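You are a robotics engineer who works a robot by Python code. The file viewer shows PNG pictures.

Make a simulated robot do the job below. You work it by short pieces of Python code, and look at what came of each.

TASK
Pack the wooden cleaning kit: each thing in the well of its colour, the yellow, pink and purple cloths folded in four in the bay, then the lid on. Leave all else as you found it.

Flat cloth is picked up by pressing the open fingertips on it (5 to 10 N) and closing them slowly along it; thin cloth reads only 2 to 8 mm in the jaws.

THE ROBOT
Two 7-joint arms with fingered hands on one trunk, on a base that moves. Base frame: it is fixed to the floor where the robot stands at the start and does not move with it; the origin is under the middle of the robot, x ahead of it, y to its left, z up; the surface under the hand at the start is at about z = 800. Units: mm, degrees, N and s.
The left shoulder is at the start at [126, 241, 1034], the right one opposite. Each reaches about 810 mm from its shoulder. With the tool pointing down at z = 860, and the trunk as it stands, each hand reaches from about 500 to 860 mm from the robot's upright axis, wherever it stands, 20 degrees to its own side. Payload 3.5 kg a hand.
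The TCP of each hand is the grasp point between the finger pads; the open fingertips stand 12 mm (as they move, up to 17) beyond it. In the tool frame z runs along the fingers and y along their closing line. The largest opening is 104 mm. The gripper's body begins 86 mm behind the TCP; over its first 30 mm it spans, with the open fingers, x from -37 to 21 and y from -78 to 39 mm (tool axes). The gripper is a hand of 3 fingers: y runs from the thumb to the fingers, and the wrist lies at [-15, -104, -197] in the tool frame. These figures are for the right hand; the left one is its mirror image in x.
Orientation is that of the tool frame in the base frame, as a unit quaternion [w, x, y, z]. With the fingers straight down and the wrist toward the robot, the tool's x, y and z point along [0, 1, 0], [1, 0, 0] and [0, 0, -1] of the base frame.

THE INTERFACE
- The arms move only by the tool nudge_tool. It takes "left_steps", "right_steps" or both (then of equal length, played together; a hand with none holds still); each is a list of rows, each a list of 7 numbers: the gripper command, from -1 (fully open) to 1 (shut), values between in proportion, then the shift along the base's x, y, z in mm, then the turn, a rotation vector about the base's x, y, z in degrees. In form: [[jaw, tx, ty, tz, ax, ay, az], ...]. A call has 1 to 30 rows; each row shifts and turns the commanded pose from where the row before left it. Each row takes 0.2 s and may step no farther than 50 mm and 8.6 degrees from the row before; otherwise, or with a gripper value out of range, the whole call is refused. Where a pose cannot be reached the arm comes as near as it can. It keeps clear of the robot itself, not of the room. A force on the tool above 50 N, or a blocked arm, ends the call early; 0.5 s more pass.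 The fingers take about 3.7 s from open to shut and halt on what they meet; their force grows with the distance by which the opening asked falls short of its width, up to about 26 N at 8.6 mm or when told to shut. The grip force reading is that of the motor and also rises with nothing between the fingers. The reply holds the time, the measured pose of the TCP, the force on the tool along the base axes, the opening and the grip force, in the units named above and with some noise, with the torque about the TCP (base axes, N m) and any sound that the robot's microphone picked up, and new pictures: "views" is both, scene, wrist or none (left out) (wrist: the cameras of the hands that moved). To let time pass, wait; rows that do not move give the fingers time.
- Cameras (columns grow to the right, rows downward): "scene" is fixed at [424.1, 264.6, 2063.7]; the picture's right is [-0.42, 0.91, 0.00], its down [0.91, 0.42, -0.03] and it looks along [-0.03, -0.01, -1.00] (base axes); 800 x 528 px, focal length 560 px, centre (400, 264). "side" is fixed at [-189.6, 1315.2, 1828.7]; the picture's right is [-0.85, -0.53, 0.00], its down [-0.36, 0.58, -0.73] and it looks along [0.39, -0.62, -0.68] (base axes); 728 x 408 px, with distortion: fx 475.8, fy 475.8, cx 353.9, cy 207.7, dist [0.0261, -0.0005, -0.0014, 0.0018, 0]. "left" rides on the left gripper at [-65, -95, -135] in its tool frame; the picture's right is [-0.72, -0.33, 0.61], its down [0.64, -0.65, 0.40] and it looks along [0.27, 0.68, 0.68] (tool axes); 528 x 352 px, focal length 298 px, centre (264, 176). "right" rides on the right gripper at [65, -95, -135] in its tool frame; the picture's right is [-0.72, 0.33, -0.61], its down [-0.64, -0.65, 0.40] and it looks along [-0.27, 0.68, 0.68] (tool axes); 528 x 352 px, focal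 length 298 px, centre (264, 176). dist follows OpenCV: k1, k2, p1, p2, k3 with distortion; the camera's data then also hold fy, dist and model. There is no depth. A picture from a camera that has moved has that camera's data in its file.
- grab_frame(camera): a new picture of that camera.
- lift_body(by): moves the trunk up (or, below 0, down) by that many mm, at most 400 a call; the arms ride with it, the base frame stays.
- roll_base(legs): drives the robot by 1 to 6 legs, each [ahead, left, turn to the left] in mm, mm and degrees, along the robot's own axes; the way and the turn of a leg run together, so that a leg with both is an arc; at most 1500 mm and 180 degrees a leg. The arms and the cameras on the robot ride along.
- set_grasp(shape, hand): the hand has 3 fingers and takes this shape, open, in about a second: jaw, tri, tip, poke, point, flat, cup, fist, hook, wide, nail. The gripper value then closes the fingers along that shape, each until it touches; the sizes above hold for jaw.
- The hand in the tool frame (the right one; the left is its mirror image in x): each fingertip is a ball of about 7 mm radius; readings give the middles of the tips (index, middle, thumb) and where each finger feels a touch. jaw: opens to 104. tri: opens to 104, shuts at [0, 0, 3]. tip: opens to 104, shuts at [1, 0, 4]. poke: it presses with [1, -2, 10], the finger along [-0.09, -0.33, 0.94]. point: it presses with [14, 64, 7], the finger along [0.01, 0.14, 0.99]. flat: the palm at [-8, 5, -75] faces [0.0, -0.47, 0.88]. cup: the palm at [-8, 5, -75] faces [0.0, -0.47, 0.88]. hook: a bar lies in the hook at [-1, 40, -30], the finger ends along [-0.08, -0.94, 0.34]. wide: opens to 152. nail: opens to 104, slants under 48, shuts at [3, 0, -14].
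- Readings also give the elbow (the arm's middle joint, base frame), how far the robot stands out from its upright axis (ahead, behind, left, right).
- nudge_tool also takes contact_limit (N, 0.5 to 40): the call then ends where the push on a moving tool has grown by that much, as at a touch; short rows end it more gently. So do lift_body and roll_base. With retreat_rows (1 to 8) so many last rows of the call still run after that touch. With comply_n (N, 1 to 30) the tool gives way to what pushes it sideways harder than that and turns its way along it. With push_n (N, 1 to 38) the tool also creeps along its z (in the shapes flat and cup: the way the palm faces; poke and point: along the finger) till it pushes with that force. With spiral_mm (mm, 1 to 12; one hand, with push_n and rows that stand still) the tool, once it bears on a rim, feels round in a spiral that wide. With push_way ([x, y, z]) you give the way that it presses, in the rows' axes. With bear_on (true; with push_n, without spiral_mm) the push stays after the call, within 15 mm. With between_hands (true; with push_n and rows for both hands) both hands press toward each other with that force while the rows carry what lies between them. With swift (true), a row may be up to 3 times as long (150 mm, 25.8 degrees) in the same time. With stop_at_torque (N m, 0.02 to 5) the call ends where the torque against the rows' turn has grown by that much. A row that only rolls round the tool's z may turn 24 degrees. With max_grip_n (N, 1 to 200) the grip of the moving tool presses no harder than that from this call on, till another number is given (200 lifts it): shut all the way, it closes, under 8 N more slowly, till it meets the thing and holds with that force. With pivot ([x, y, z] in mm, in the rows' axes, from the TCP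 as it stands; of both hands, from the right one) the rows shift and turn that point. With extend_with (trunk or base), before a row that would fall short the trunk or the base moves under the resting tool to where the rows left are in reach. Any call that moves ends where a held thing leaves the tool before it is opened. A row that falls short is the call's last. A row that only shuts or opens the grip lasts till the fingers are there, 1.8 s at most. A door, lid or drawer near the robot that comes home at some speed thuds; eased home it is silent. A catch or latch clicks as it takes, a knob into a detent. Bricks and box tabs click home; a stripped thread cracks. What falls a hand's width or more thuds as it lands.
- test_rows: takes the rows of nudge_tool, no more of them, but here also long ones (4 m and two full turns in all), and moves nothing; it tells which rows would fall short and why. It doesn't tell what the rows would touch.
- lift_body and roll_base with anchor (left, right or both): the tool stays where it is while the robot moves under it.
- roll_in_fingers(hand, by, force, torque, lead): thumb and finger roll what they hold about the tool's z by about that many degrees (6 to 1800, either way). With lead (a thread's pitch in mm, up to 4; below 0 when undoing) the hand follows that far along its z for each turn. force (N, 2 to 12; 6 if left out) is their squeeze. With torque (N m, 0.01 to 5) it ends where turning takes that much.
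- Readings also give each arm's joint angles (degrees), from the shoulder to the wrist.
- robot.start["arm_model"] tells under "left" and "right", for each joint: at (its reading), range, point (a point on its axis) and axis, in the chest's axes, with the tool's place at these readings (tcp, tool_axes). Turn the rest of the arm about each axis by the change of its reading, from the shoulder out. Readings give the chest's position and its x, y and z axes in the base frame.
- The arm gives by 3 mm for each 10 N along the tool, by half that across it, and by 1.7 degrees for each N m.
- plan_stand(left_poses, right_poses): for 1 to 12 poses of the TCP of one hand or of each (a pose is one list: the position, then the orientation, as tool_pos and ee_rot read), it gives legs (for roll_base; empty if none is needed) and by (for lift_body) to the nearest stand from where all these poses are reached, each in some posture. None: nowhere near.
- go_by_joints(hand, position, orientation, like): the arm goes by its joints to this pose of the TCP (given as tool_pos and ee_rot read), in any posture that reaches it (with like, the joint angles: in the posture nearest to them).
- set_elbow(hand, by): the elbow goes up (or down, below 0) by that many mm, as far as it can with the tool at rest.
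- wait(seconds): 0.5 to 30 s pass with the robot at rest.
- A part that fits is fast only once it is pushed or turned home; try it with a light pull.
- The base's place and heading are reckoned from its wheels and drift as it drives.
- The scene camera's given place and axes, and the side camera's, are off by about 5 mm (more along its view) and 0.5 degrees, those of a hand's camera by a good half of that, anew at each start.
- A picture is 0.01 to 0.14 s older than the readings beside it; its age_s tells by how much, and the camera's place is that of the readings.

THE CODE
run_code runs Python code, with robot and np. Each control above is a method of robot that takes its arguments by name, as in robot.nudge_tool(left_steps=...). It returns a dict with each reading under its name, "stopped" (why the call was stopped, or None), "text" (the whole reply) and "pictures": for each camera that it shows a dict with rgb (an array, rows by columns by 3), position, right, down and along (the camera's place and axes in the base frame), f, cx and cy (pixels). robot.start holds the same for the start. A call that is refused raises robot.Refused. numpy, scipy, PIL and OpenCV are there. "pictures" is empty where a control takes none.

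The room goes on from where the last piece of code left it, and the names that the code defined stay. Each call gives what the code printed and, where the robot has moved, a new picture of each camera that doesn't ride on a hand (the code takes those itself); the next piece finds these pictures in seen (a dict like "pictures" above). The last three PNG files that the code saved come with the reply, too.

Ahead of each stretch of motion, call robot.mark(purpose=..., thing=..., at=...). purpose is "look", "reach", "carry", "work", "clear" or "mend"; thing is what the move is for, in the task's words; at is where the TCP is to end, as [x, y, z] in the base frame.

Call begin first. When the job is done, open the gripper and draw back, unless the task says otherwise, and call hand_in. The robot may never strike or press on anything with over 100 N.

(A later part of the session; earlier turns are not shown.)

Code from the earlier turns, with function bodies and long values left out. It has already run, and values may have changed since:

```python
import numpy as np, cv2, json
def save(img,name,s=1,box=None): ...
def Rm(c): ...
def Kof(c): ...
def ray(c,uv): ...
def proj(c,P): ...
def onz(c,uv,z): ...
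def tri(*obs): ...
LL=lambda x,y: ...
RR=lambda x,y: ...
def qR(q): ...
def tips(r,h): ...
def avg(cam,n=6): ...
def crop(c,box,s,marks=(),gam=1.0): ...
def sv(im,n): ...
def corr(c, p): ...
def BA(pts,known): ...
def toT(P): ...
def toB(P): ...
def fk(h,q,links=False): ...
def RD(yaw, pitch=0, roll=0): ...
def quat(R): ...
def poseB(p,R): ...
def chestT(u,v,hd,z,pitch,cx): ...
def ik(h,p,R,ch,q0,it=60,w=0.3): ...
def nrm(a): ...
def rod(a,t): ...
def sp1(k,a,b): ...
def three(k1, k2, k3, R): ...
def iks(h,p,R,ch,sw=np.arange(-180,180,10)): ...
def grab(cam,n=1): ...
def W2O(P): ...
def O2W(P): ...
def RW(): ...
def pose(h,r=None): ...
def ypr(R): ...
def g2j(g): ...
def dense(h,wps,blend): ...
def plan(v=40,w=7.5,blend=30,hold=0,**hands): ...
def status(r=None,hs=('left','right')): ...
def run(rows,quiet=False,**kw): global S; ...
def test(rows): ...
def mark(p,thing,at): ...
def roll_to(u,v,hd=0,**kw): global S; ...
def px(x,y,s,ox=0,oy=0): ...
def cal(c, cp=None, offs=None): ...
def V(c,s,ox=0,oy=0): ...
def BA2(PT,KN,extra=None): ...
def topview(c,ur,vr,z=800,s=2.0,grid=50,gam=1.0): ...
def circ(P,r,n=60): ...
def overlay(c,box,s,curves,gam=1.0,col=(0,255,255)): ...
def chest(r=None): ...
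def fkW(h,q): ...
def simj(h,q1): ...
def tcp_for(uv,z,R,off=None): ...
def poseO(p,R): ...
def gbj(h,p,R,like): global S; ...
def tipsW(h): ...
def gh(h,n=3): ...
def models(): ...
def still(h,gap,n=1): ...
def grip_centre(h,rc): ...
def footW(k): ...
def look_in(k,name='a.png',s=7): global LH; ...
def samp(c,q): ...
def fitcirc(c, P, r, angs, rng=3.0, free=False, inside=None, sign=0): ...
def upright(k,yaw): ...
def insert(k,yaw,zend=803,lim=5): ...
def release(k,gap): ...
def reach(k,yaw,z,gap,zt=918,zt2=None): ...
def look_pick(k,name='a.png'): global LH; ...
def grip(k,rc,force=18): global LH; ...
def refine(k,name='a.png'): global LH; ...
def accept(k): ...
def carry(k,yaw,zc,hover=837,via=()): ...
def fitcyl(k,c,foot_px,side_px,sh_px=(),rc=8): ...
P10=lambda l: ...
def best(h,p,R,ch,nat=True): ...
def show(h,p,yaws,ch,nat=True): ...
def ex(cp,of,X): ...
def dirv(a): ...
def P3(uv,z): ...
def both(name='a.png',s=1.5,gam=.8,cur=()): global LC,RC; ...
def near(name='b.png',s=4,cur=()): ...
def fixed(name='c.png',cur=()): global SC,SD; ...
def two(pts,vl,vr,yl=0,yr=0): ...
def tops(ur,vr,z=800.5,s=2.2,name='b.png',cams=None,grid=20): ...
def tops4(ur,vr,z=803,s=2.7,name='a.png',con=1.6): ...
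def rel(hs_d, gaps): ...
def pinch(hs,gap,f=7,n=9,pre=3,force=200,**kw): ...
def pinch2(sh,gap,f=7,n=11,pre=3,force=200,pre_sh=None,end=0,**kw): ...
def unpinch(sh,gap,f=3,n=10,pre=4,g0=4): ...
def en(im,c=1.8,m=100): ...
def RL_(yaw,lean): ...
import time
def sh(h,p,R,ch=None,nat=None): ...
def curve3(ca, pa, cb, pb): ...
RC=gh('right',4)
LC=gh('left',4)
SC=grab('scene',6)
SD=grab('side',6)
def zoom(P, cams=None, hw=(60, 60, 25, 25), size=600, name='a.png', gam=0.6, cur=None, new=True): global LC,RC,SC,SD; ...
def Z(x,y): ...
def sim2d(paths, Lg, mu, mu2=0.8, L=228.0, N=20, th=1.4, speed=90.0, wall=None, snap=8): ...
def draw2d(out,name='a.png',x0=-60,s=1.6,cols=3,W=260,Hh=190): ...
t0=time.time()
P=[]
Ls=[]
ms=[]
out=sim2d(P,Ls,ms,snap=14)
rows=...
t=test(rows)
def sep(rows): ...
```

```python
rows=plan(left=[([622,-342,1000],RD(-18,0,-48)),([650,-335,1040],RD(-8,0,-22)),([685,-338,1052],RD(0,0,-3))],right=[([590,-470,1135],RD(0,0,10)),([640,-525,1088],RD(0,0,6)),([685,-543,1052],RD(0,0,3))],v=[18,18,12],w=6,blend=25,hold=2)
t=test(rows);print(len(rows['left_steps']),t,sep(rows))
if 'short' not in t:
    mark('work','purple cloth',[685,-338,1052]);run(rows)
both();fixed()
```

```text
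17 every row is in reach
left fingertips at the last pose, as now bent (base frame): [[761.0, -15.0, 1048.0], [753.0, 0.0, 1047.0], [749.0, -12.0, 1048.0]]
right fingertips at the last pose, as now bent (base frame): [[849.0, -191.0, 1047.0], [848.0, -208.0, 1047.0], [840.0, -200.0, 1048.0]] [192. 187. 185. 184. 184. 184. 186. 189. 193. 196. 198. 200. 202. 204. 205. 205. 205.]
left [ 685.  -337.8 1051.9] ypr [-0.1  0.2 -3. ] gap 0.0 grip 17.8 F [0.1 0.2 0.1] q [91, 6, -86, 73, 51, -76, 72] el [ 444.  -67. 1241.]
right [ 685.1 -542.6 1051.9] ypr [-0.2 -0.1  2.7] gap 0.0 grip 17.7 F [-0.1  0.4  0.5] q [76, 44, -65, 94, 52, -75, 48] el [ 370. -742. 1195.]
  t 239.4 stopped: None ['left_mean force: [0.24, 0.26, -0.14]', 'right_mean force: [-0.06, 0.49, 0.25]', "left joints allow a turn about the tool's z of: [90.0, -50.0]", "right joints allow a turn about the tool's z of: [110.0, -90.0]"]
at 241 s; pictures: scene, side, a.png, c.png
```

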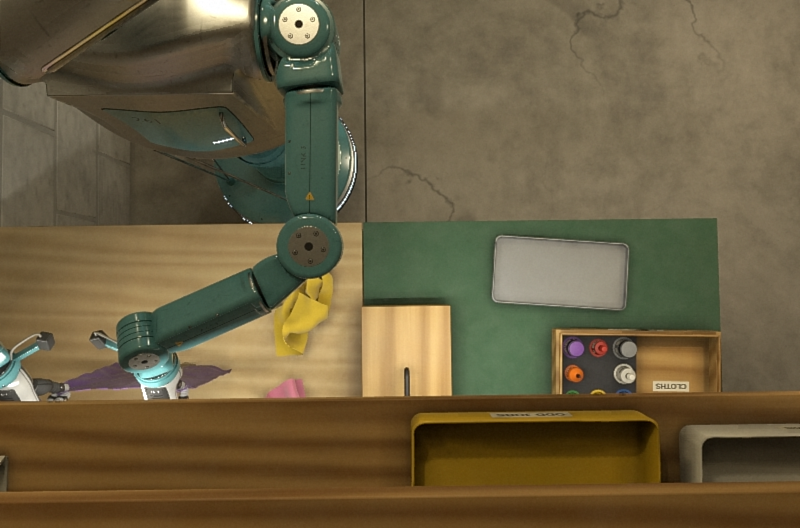

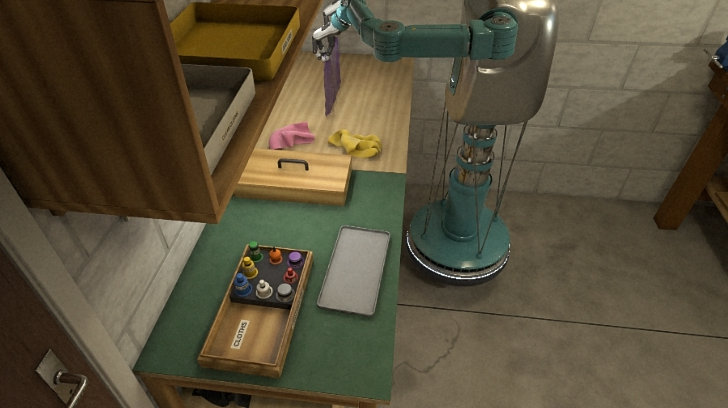

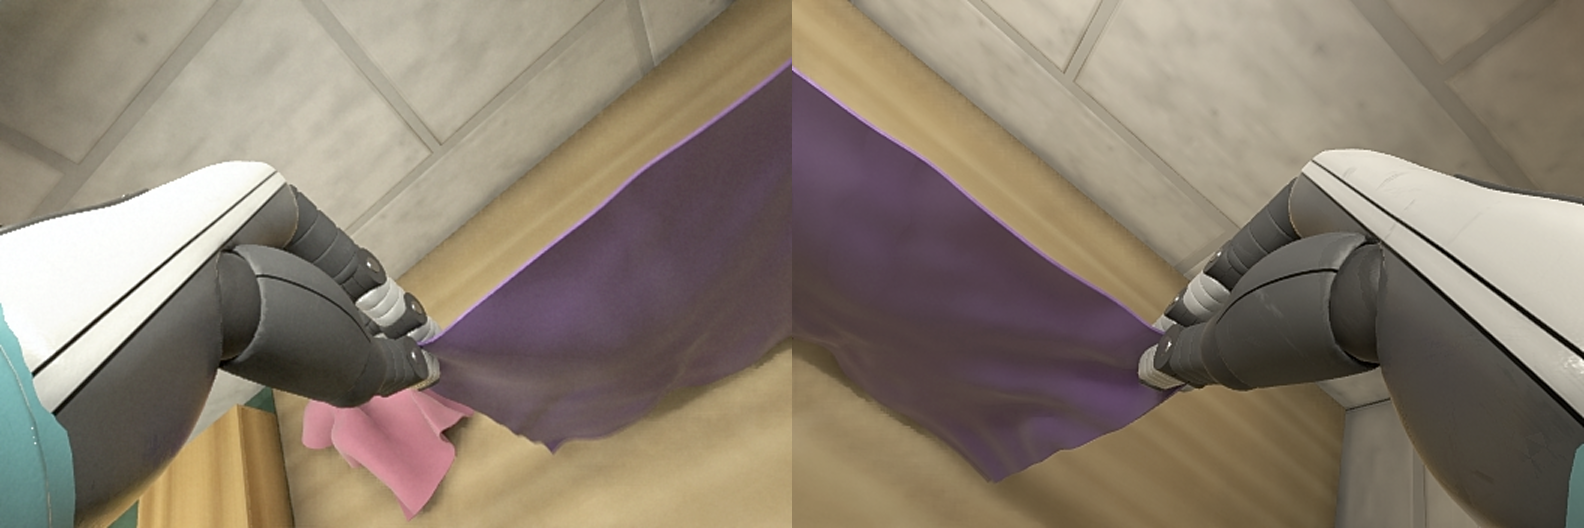

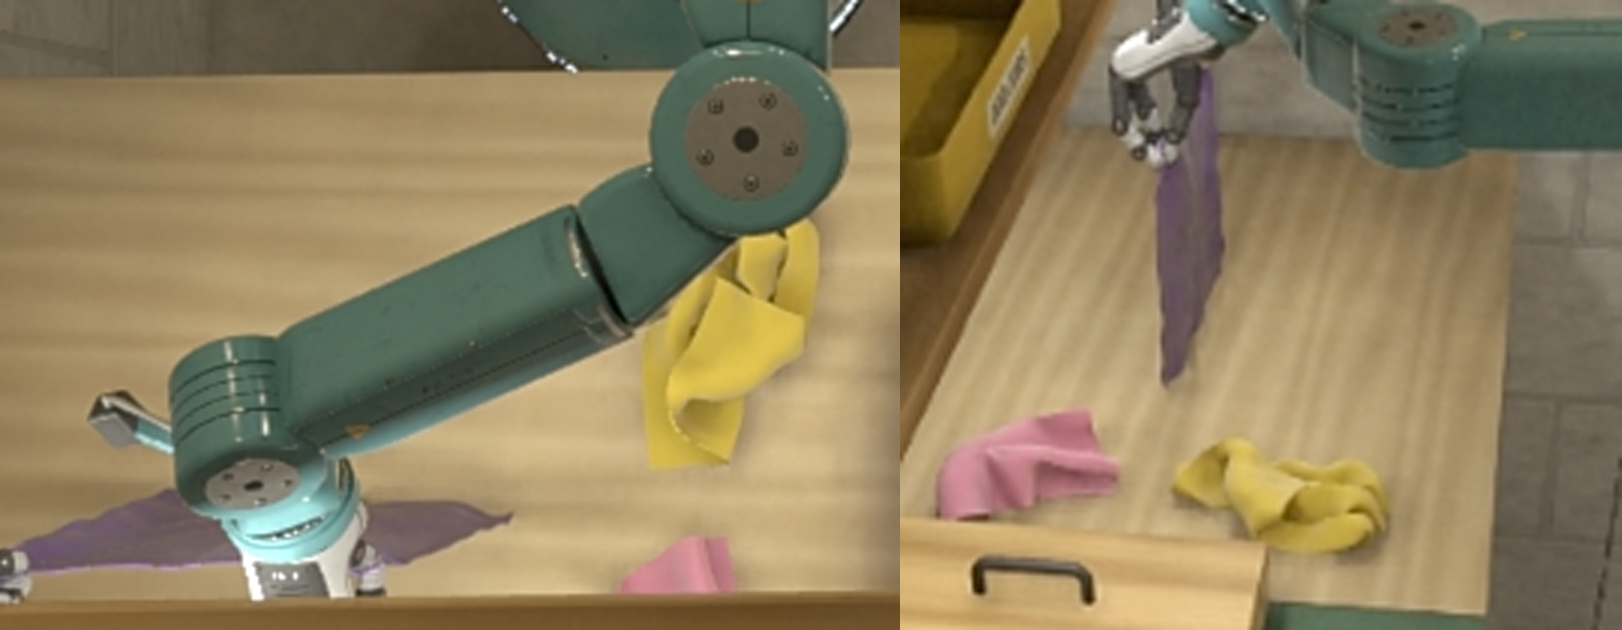

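```python
print(tri((cal(LC),px(553,455,1.5)),(cal(SC),px(514,516,3,60,200)),(cal(SD),px(267,386,4.01,260,20))))
print(tri((cal(RC),px(993-792,483,1.5)),(cal(SC),px(172,489,3,60,200)),(cal(SD),px(324,248,4.01,260,20))))
# top edge height, taken in the plane of the hands
for c,pts in((LC,[(445,335),(540,255),(640,172),(790,65)]),(RC,[(1155-792,325),(1020-792,232),(925-792,158),(3,70)])):
    cc=cal(c);print([(cc['position']+ray(cc,px(x,y,1.5))*(685-cc['position'][0])/ray(cc,px(x,y,1.5))[0]).round().tolist() for x,y in pts])
```

```text
(array([ 688.1, -314.1,  821.1]), [array([-0.6,  0.2]), array([-0.6, -0.9]), array([-0.5,  0.1])])
(array([ 662. , -551.5,  843.8]), [array([ 2.6, -3.6]), array([ 0.2, -0.9]), array([0.4, 0.1])])
[[685.0, -351.0, 1044.0], [685.0, -400.0, 1048.0], [685.0, -443.0, 1051.0], [685.0, -498.0, 1048.0]]
[[685.0, -531.0, 1058.0], [685.0, -474.0, 1053.0], [685.0, -437.0, 1054.0], [685.0, -394.0, 1050.0]]
at 241 s; pictures: none, as the robot has not moved
```

```python
def lay(pts,vl,vr,roll=3,pitch=0): return dict(left=[([u,vl,z],RD(0,pitch,-roll)) for u,z in pts],right=[([u,vr,z],RD(0,pitch,roll)) for u,z in pts])
rows=plan(**lay([(665,1033),(595,1007),(485,924)],-337.5,-543.5),v=[12,16,18],blend=20,hold=1)
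t=test(rows);print(len(rows['left_steps']),t)
if 'short' not in t:
    mark('work','purple cloth',[485,-337.5,924]);run(rows)
both();fixed();tops4((480,680),(-580,-290),name='b.png',con=1.3,z=800.5,s=2.4)
```

```text
17 every row is in reach
left fingertips at the last pose, as now bent (base frame): [[580.0, -101.0, 920.0], [573.0, -86.0, 919.0], [568.0, -97.0, 921.0]]
right fingertips at the last pose, as now bent (base frame): [[669.0, -278.0, 919.0], [668.0, -295.0, 919.0], [660.0, -286.0, 920.0]]
left [ 484.7 -337.9  924.2] ypr [-0.1 -0.1 -3.1] gap 0.0 grip 17.9 F [ 1.  -0.6  0.9] q [76, 11, -101, 113, 31, -92, 107] el [ 425.  -38. 1158.]
right [ 484.4 -544.1  923.7] ypr [ 0.2 -0.1  3.3] gap 0.0 grip 18.3 F [0.1 0.5 0.7] q [48, 66, -72, 135, 24, -70, 76] el [ 252. -816. 1160.]
  t 244.6 stopped: None ["left joints allow a turn about the tool's z of: [80.0, -80.0]", "right joints allow a turn about the tool's z of: [90.0, -240.0]"]
at 245 s; pictures: scene, side, a.png, c.png, b.png
```

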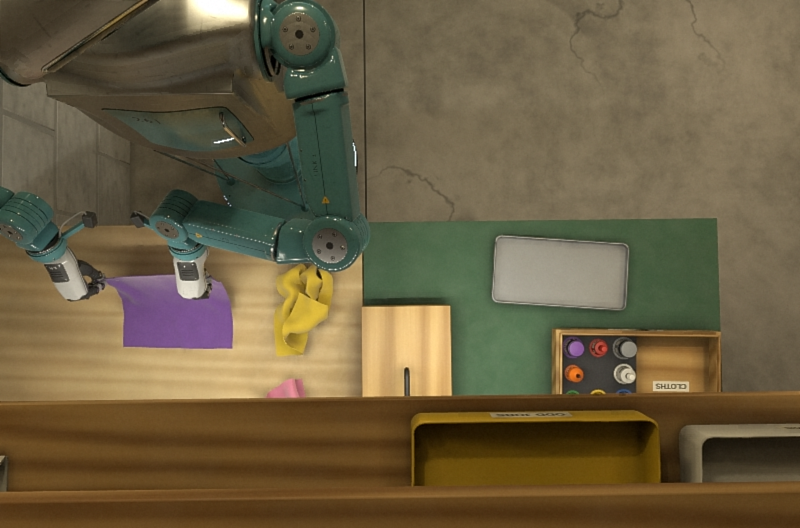

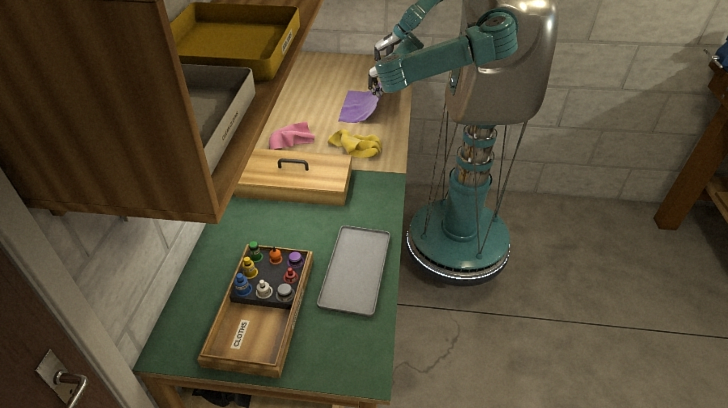

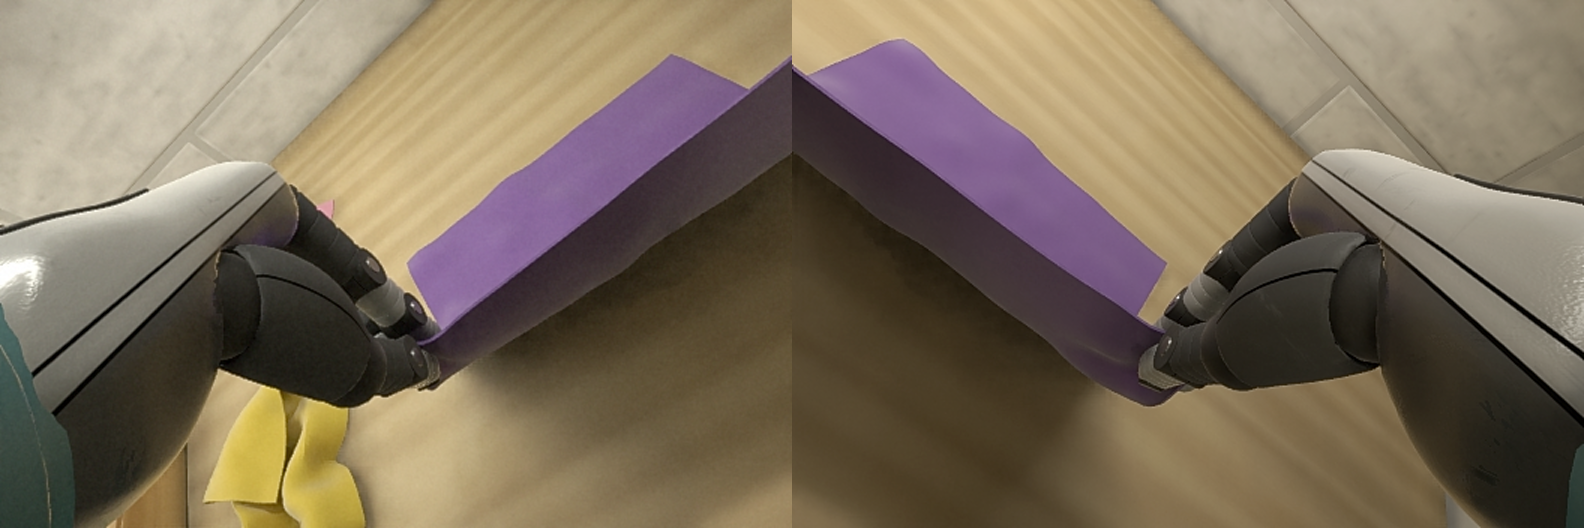

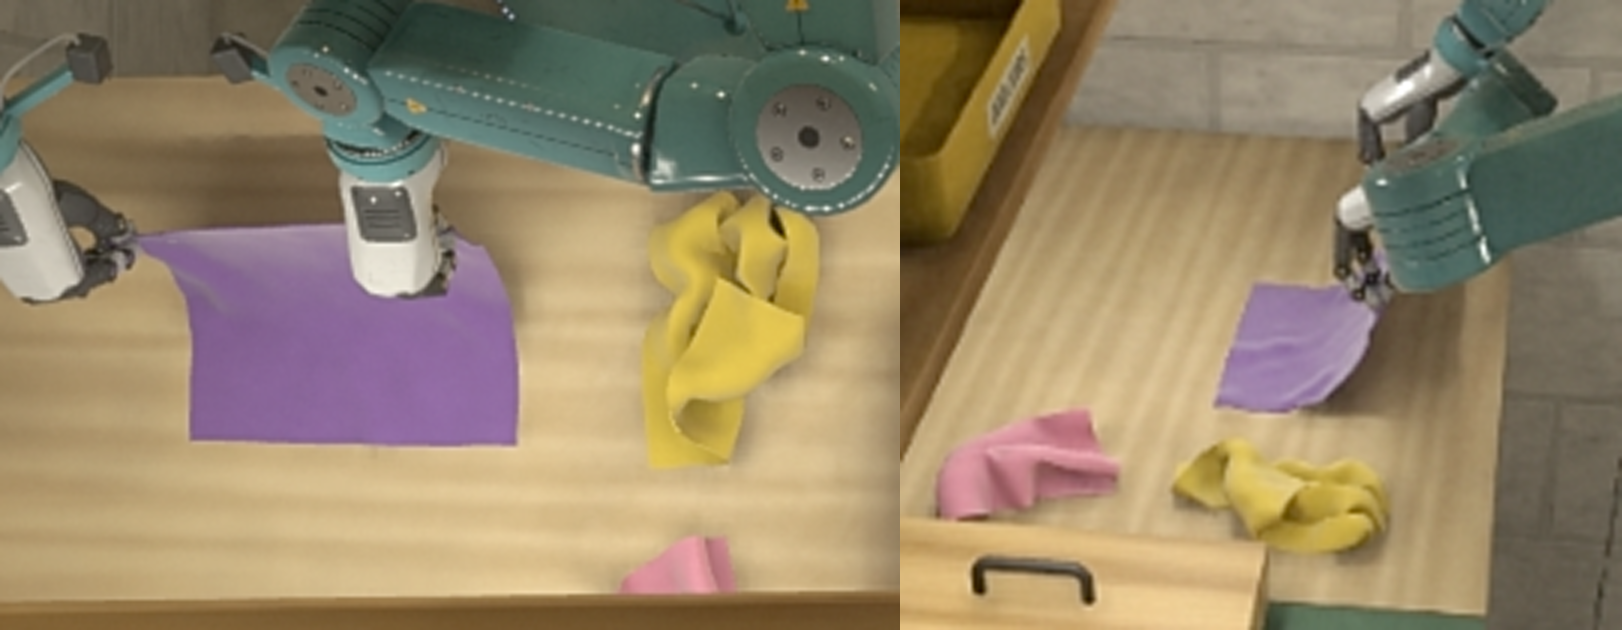

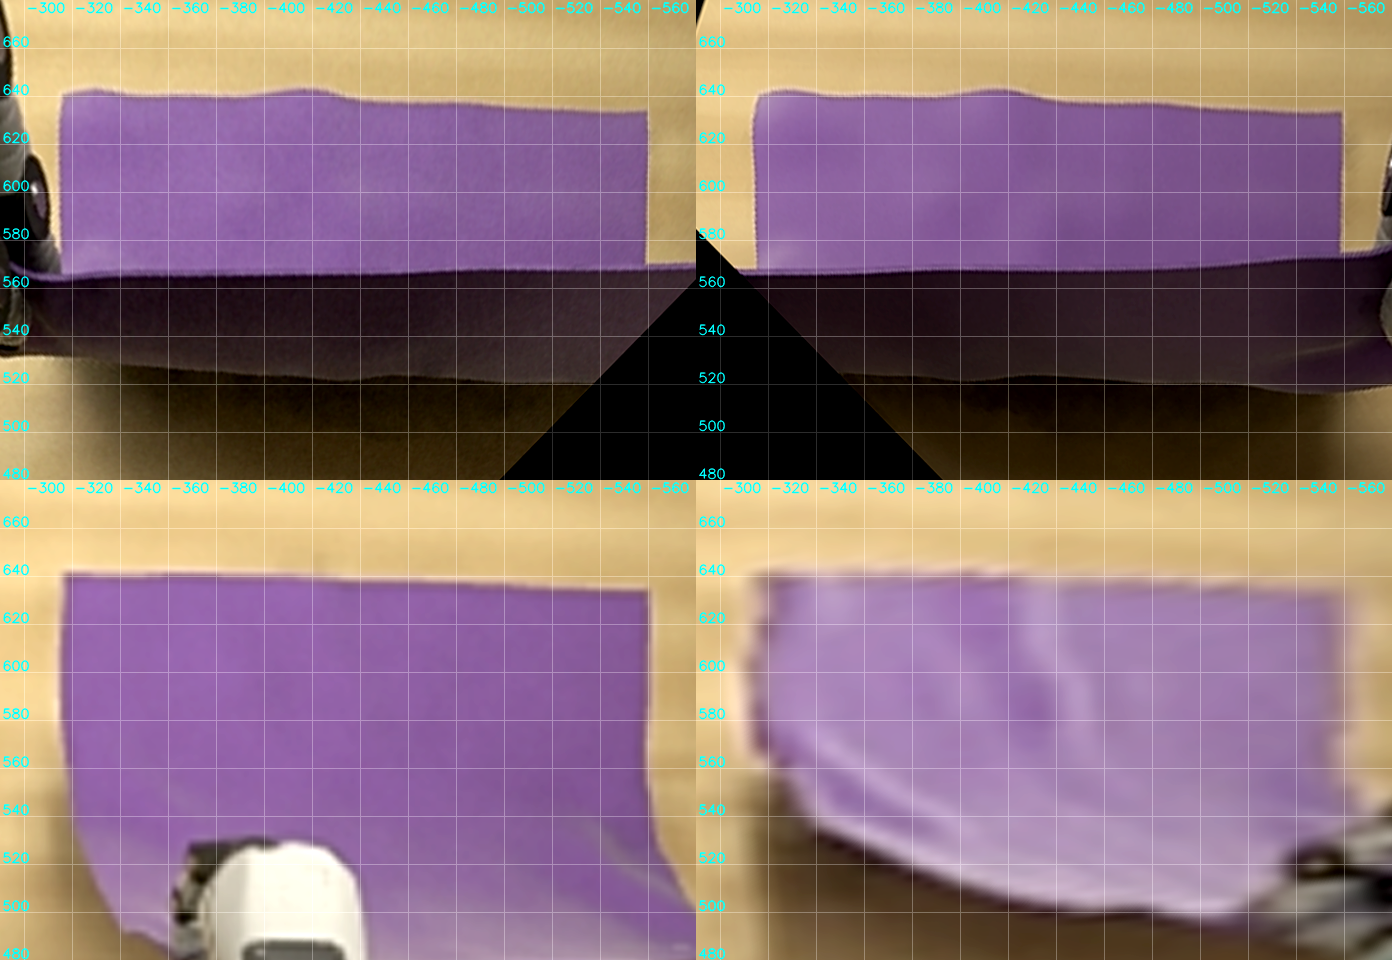

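```python
def mism(x,top=13):
    # how far the top edge would end beyond the lower edge, once laid flat
    l=np.r_[0,np.cumsum(np.linalg.norm(np.diff(x[1:],axis=0),axis=1))];y=x[1:];i=np.argmax((y[:,1]<4)&(l>20))
    return x[-1,0]-(y[i,0]-l[i]-top)
P=[];Ls=[];ms=[];pre=[(-70,252,0),(-50,233,0),(20,207,0),(130,124,0)];x0=-22
V_=[[(x0+82,76,0),(x0+40,40,0),(x0+24,17,0)],[(x0+82,88,0),(x0+36,46,0),(x0+24,17,0)],[(x0+90,68,0),(x0+48,36,0),(x0+24,17,0)]]
for Lg_ in(11,14):
  for m_ in(.3,.5):
    for vv in V_: P.append(pre+vv);Ls.append(Lg_);ms.append(m_)
out=sim2d(P,Ls,ms,L=231,N=30,snap=14)
for b in range(len(P)): print(Ls[b],ms[b],b%3,'edge',out[8,b,-1,0].round(),out[-1,b,-1,0].round(),'fold',out[-1,b,:,0].max().round(),'loop h',out[-1,b,8:,1].max().round(),'mismatch',round(mism(out[-1,b])))
draw2d(out,x0=-80)
```

```text
11 0.3 0 edge -20.0 -20.0 fold 100.0 loop h 10.0 mismatch -1
11 0.3 1 edge -20.0 -20.0 fold 96.0 loop h 9.0 mismatch 6
11 0.3 2 edge -20.0 -20.0 fold 100.0 loop h 10.0 mismatch -2
11 0.5 0 edge -28.0 -28.0 fold 95.0 loop h 9.0 mismatch -9
11 0.5 1 edge -28.0 -28.0 fold 93.0 loop h 10.0 mismatch -2
11 0.5 2 edge -28.0 -28.0 fold 96.0 loop h 9.0 mismatch -9
14 0.3 0 edge -20.0 -20.0 fold 99.0 loop h 12.0 mismatch -2
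14 0.3 1 edge -20.0 -20.0 fold 96.0 loop h 13.0 mismatch 2
14 0.3 2 edge -20.0 -20.0 fold 99.0 loop h 12.0 mismatch -2
14 0.5 0 edge -28.0 -28.0 fold 95.0 loop h 13.0 mismatch -9
14 0.5 1 edge -28.0 -28.0 fold 94.0 loop h 12.0 mismatch -6
14 0.5 2 edge -28.0 -28.0 fold 95.0 loop h 13.0 mismatch -9
at 245 s; pictures: a.png
```

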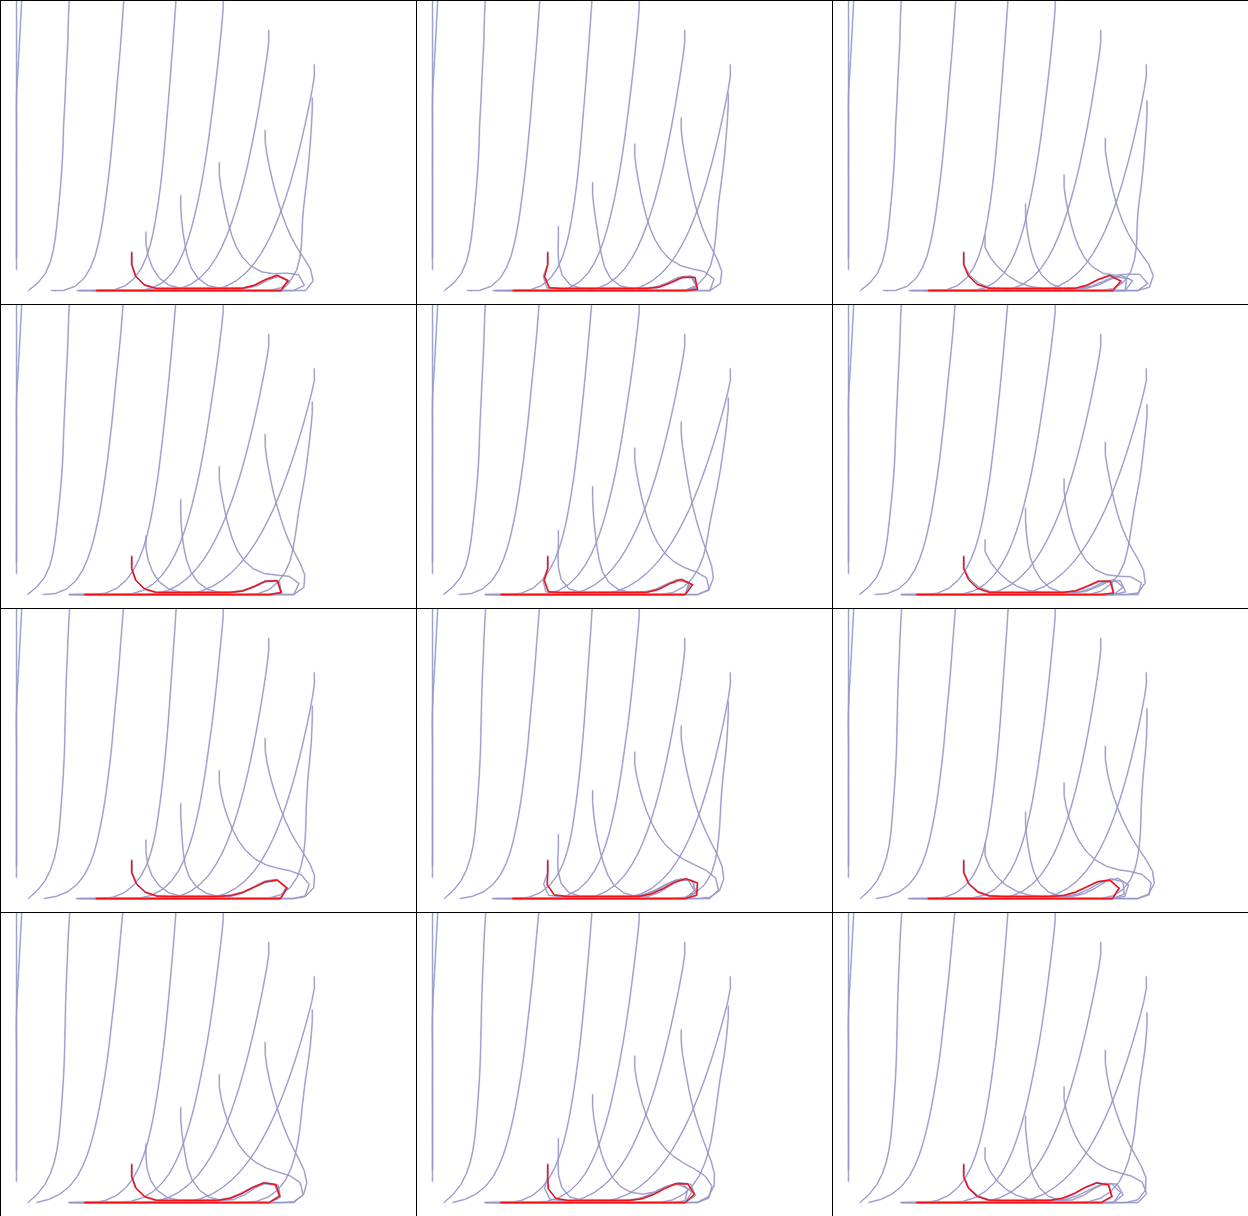

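```python
def back(el,er,vl,vr,sg=-1,pts=((82,78),(39,41),(23,17)),z0=800.5,roll=3,pitch=0):
    return dict(left=[([el+sg*x,vl,z0+h],RD(0,pitch,-roll)) for x,h in pts],right=[([er+sg*x,vr,z0+h],RD(0,pitch,roll)) for x,h in pts])
rows=plan(**back(640,631,-334.5,-541.5),v=[17,14,9],blend=15,hold=1)
t=test(rows);print(len(rows['left_steps']),t)
if 'short' not in t:
    mark('work','purple cloth',[617,-334.5,817.5]);run(rows)
both();fixed();tops4((480,680),(-580,-290),name='b.png',con=1.3,z=802,s=2.4)
```

```text
15 every row is in reach
left fingertips at the last pose, as now bent (base frame): [[698.0, -41.0, 813.0], [691.0, -26.0, 812.0], [686.0, -37.0, 814.0]]
right fingertips at the last pose, as now bent (base frame): [[779.0, -222.0, 813.0], [778.0, -239.0, 813.0], [770.0, -231.0, 813.0]]
left [ 616.5 -334.7  817.4] ypr [-0.  -0.2 -3.1] gap 0.0 grip 18.7 F [ 0.3 -0.1  2.3] q [70, 5, -103, 71, 30, -60, 92] el [ 413.  -72. 1126.]
right [ 607.7 -541.1  818.5] ypr [-0.2  0.1  2.9] gap 0.0 grip 18.2 F [-0.3  0.5  1.8] q [50, 46, -75, 95, 24, -52, 66] el [ 312. -749. 1104.]
  t 247.8 stopped: None ["left joints allow a turn about the tool's z of: [50.0, -50.0]", "right joints allow a turn about the tool's z of: [130.0, -30.0]"]
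at 248 s; pictures: scene, side, a.png, c.png, b.png
```

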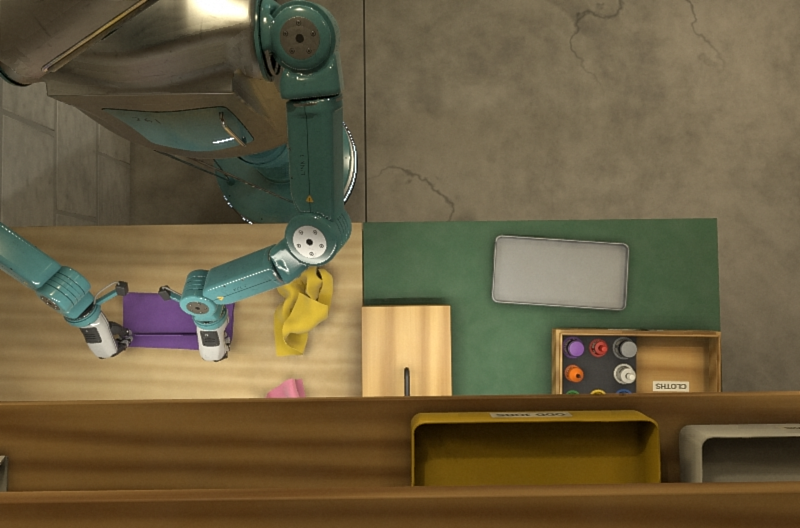

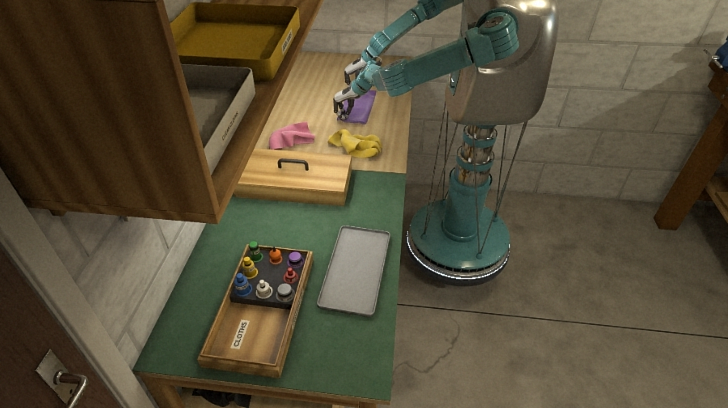

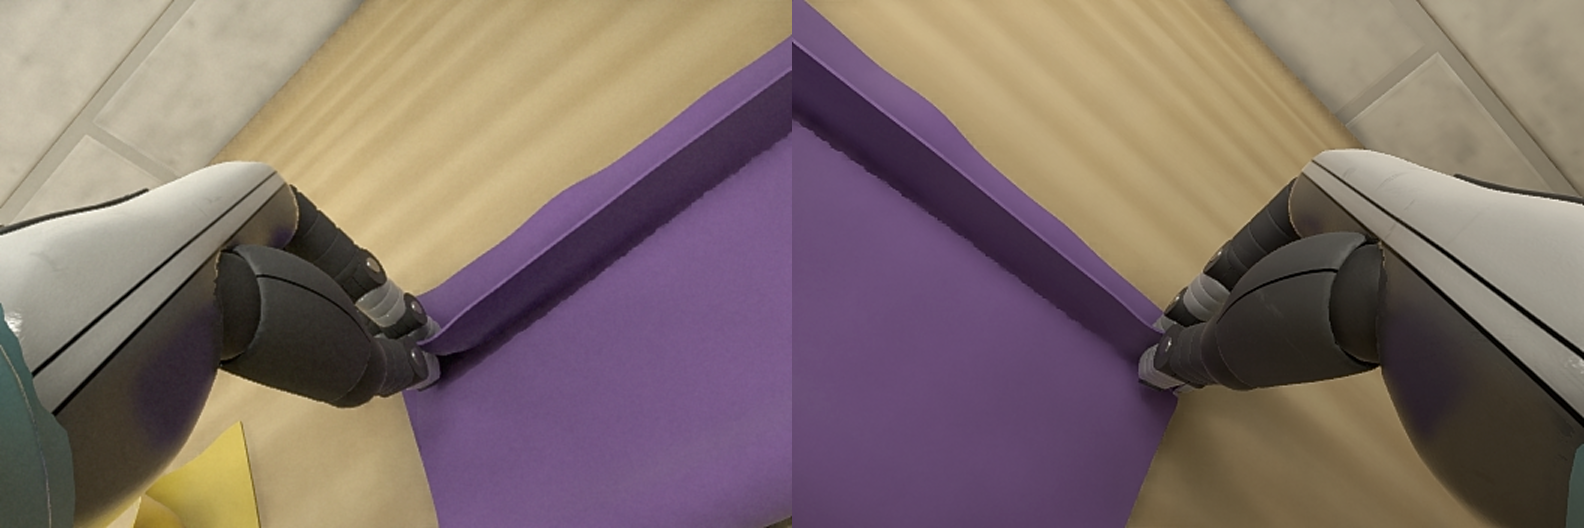

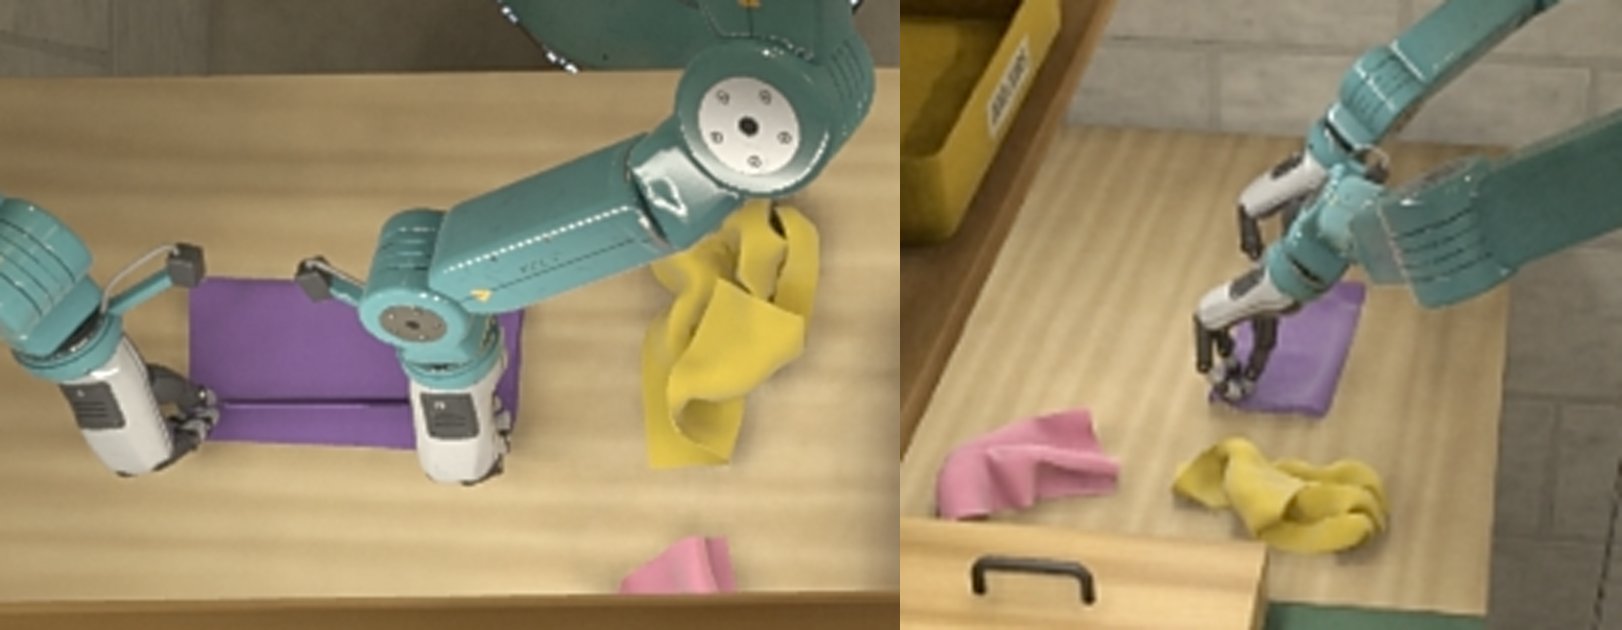

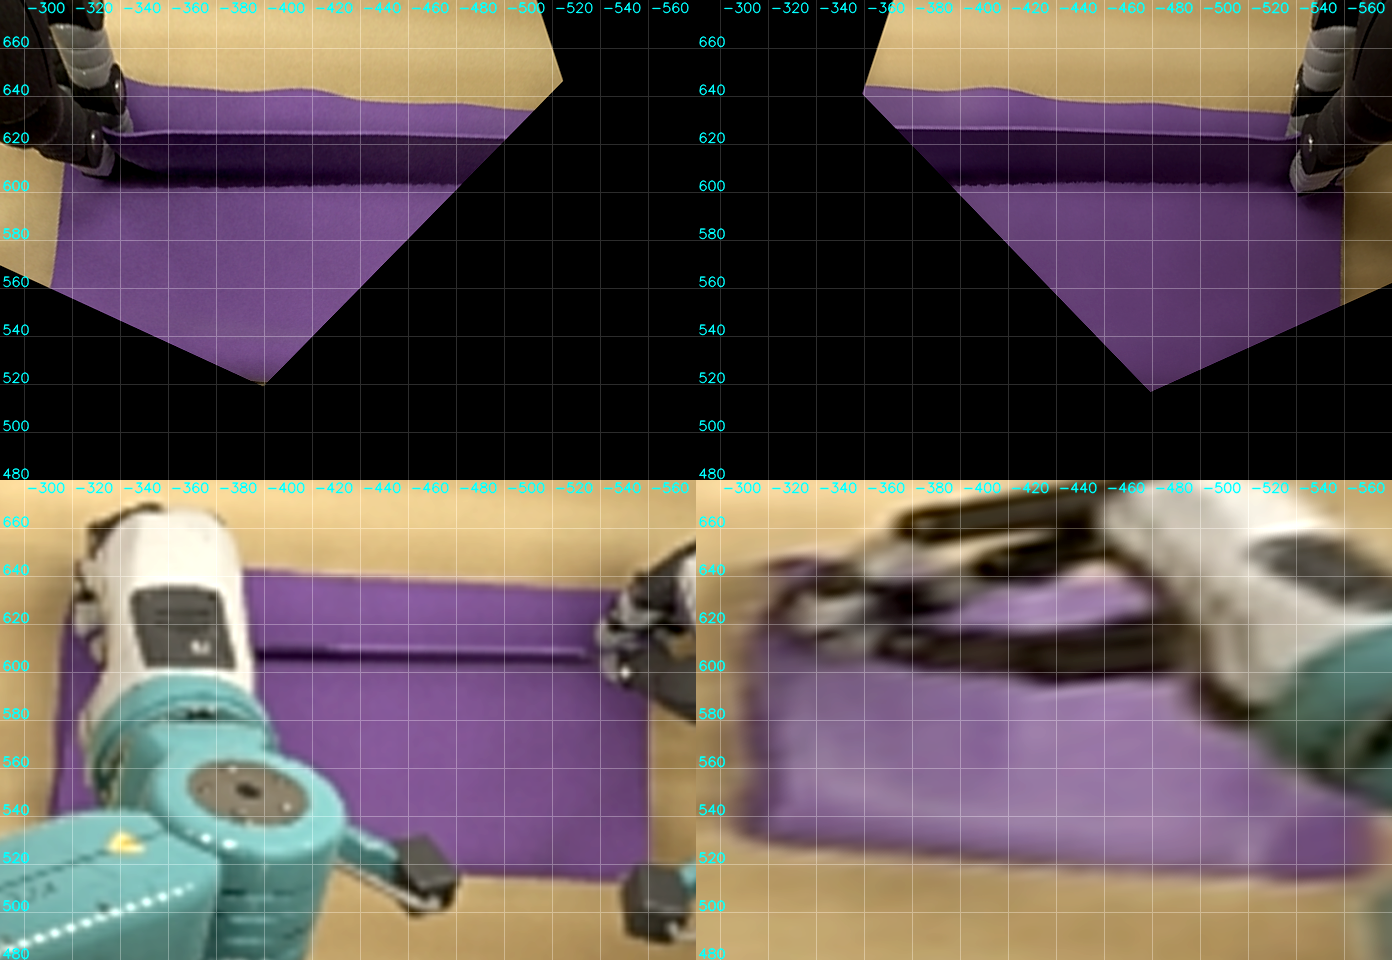

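```python
W=dict(left=[([620,-334.5,821],None,22),([624,-333,845],RD(0),34),([600,-260,930],RD(-15),40)],right=[([611,-541.5,822],None,22),([615,-543,845],RD(0),34),([578,-445,865],RD(86,.8),100)])
rows=plan(**W,v=[1.6,10,24],blend=8,hold=0)
t=test(rows);print(len(rows['left_steps']),t)
if 'short' not in t:
    mark('clear','purple cloth',[578,-445,865]);run(rows)
both();fixed();tops4((480,680),(-580,-290),name='b.png',con=1.3,z=802,s=2.4)
```

```text
19 every row is in reach
left fingertips at the last pose, as now bent (base frame): [[649.0, 18.0, 925.0], [646.0, 35.0, 925.0], [639.0, 25.0, 926.0]]
right fingertips at the last pose, as now bent (base frame): [[701.0, -147.0, 859.0], [718.0, -149.0, 860.0], [710.0, -157.0, 860.0]]
left [ 600.4 -259.7  929.5] ypr [-14.6   0.4   0. ] gap 37.8 grip 0.1 F [ 0.5  0.4 -0.5] q [84, 26, -102, 102, 39, -63, 77] el [ 418.   38. 1199.]
right [ 578.3 -444.6  863.8] ypr [86.2  0.9 -0.1] gap 97.6 grip 0.1 F [-0.4  0.2  0.7] q [67, 38, -84, 78, 104, -50, -60] el [ 372. -712. 1144.]
  t 252.7 stopped: None ["left joints allow a turn about the tool's z of: [40.0, -130.0]", "right joints allow a turn about the tool's z of: [20.0, -80.0]"]
at 253 s; pictures: scene, side, a.png, c.png, b.png
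```

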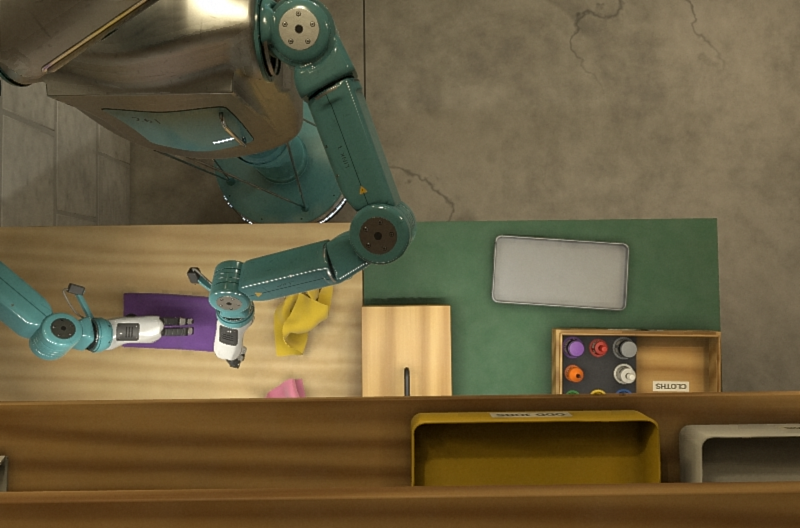

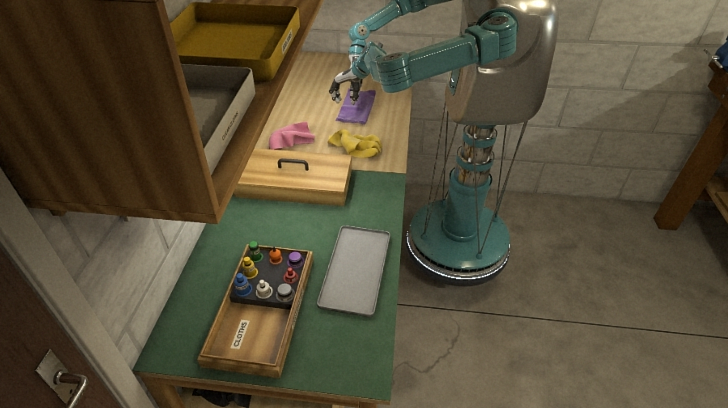

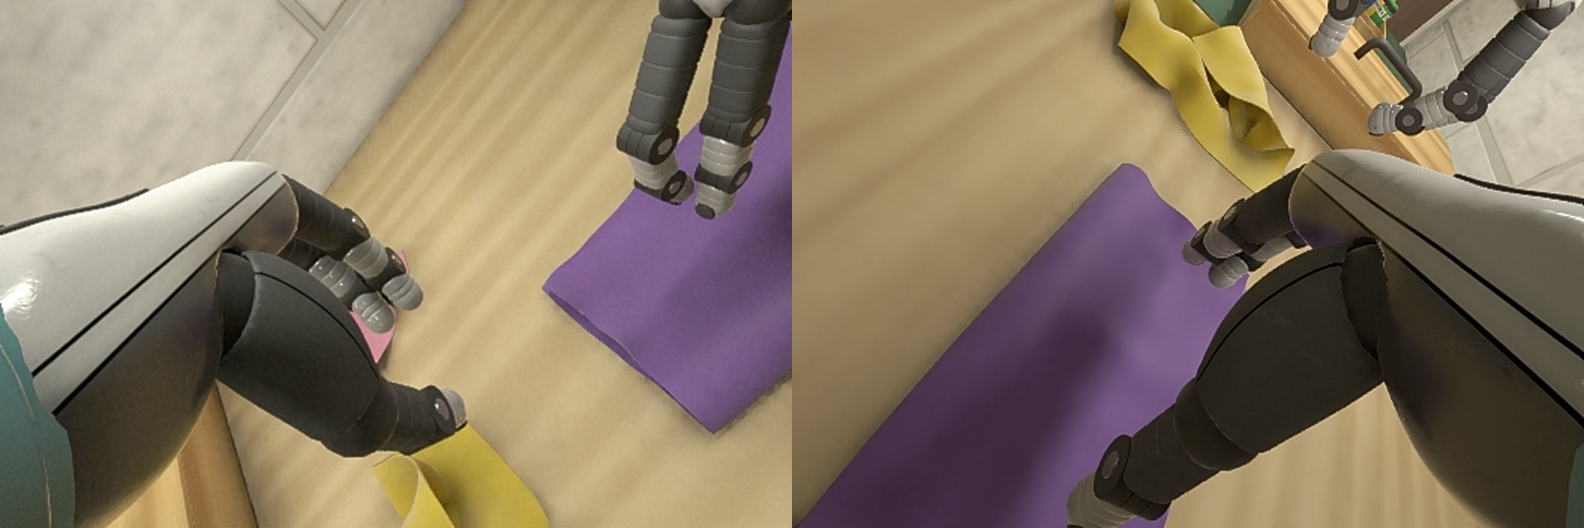

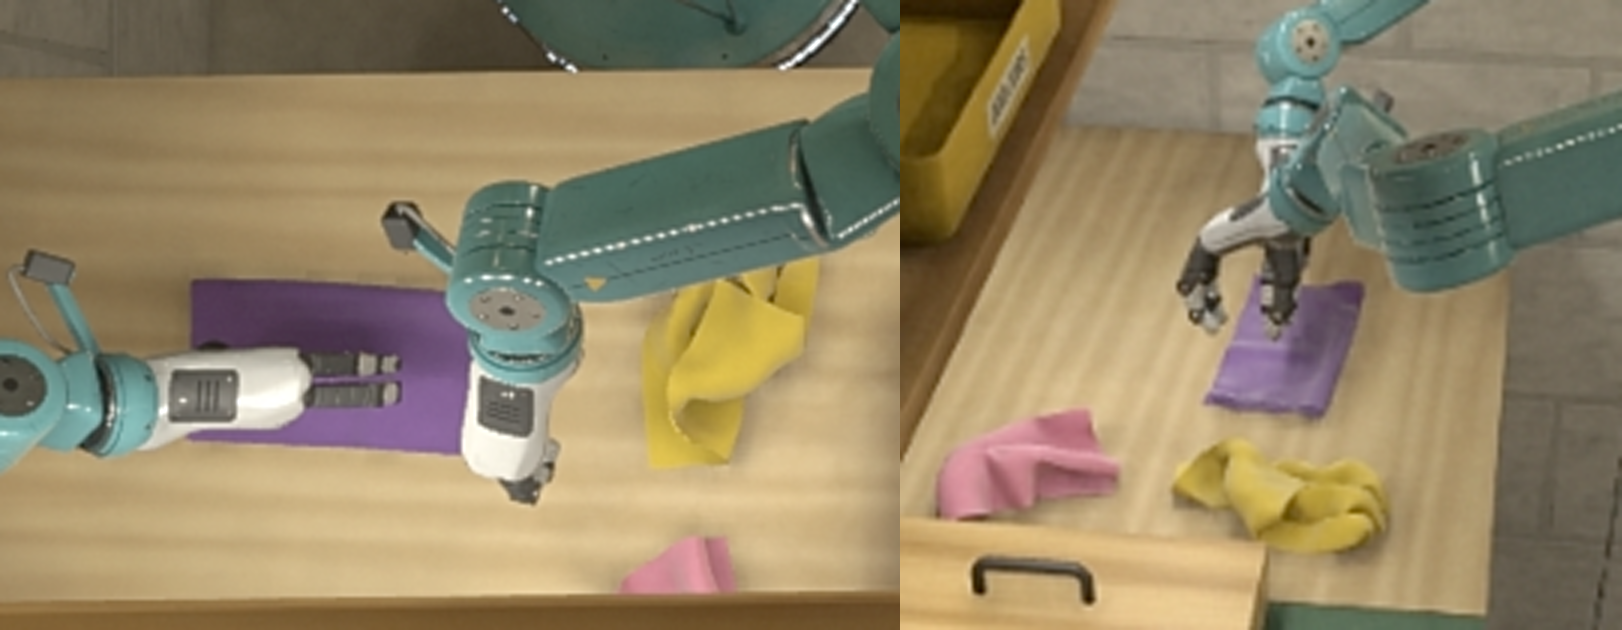

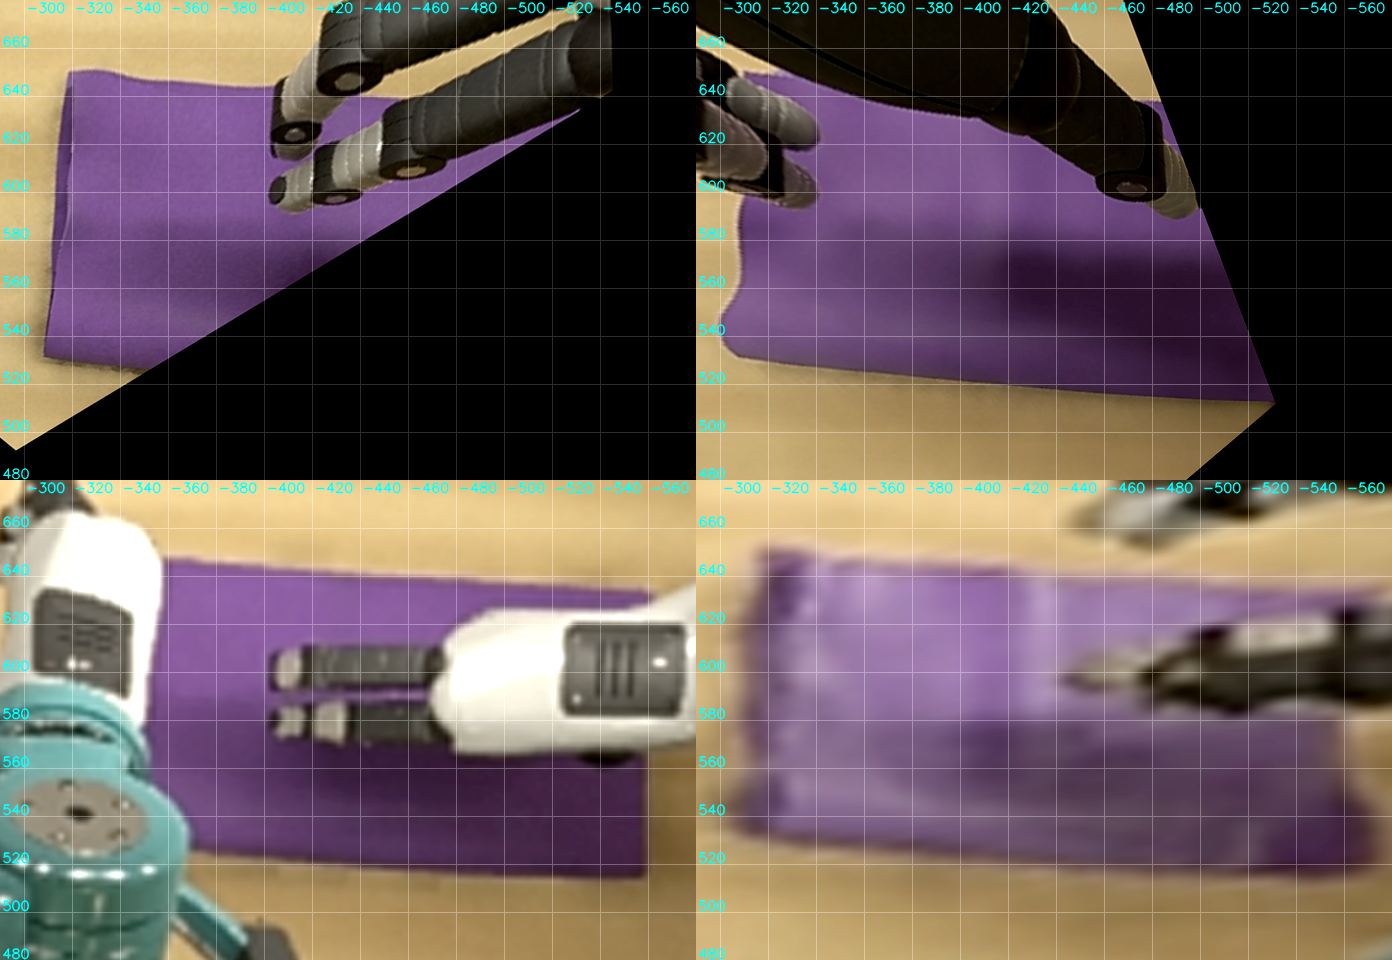

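```python
sv(np.vstack([topview(c,(330,400),(-720,-300),z=799.5,s=3.4,grid=10,gam=.8) for c in (SC,SD)]),'a.png')
print(onz(cal(SC),[px(x,y,3,60,200) for x,y in[(5,77),(300,75),(650,71)]],799.5))
sdE=grab('side',6);sv(crop(sdE,(330,330,440,408),8,gam=.7),'b.png')
```

```text
[[ 359.9 -700.7  799.5]
 [ 361.5 -478.9  799.5]
 [ 362.1 -215.8  799.5]]
at 253 s; pictures: a.png, b.png
```

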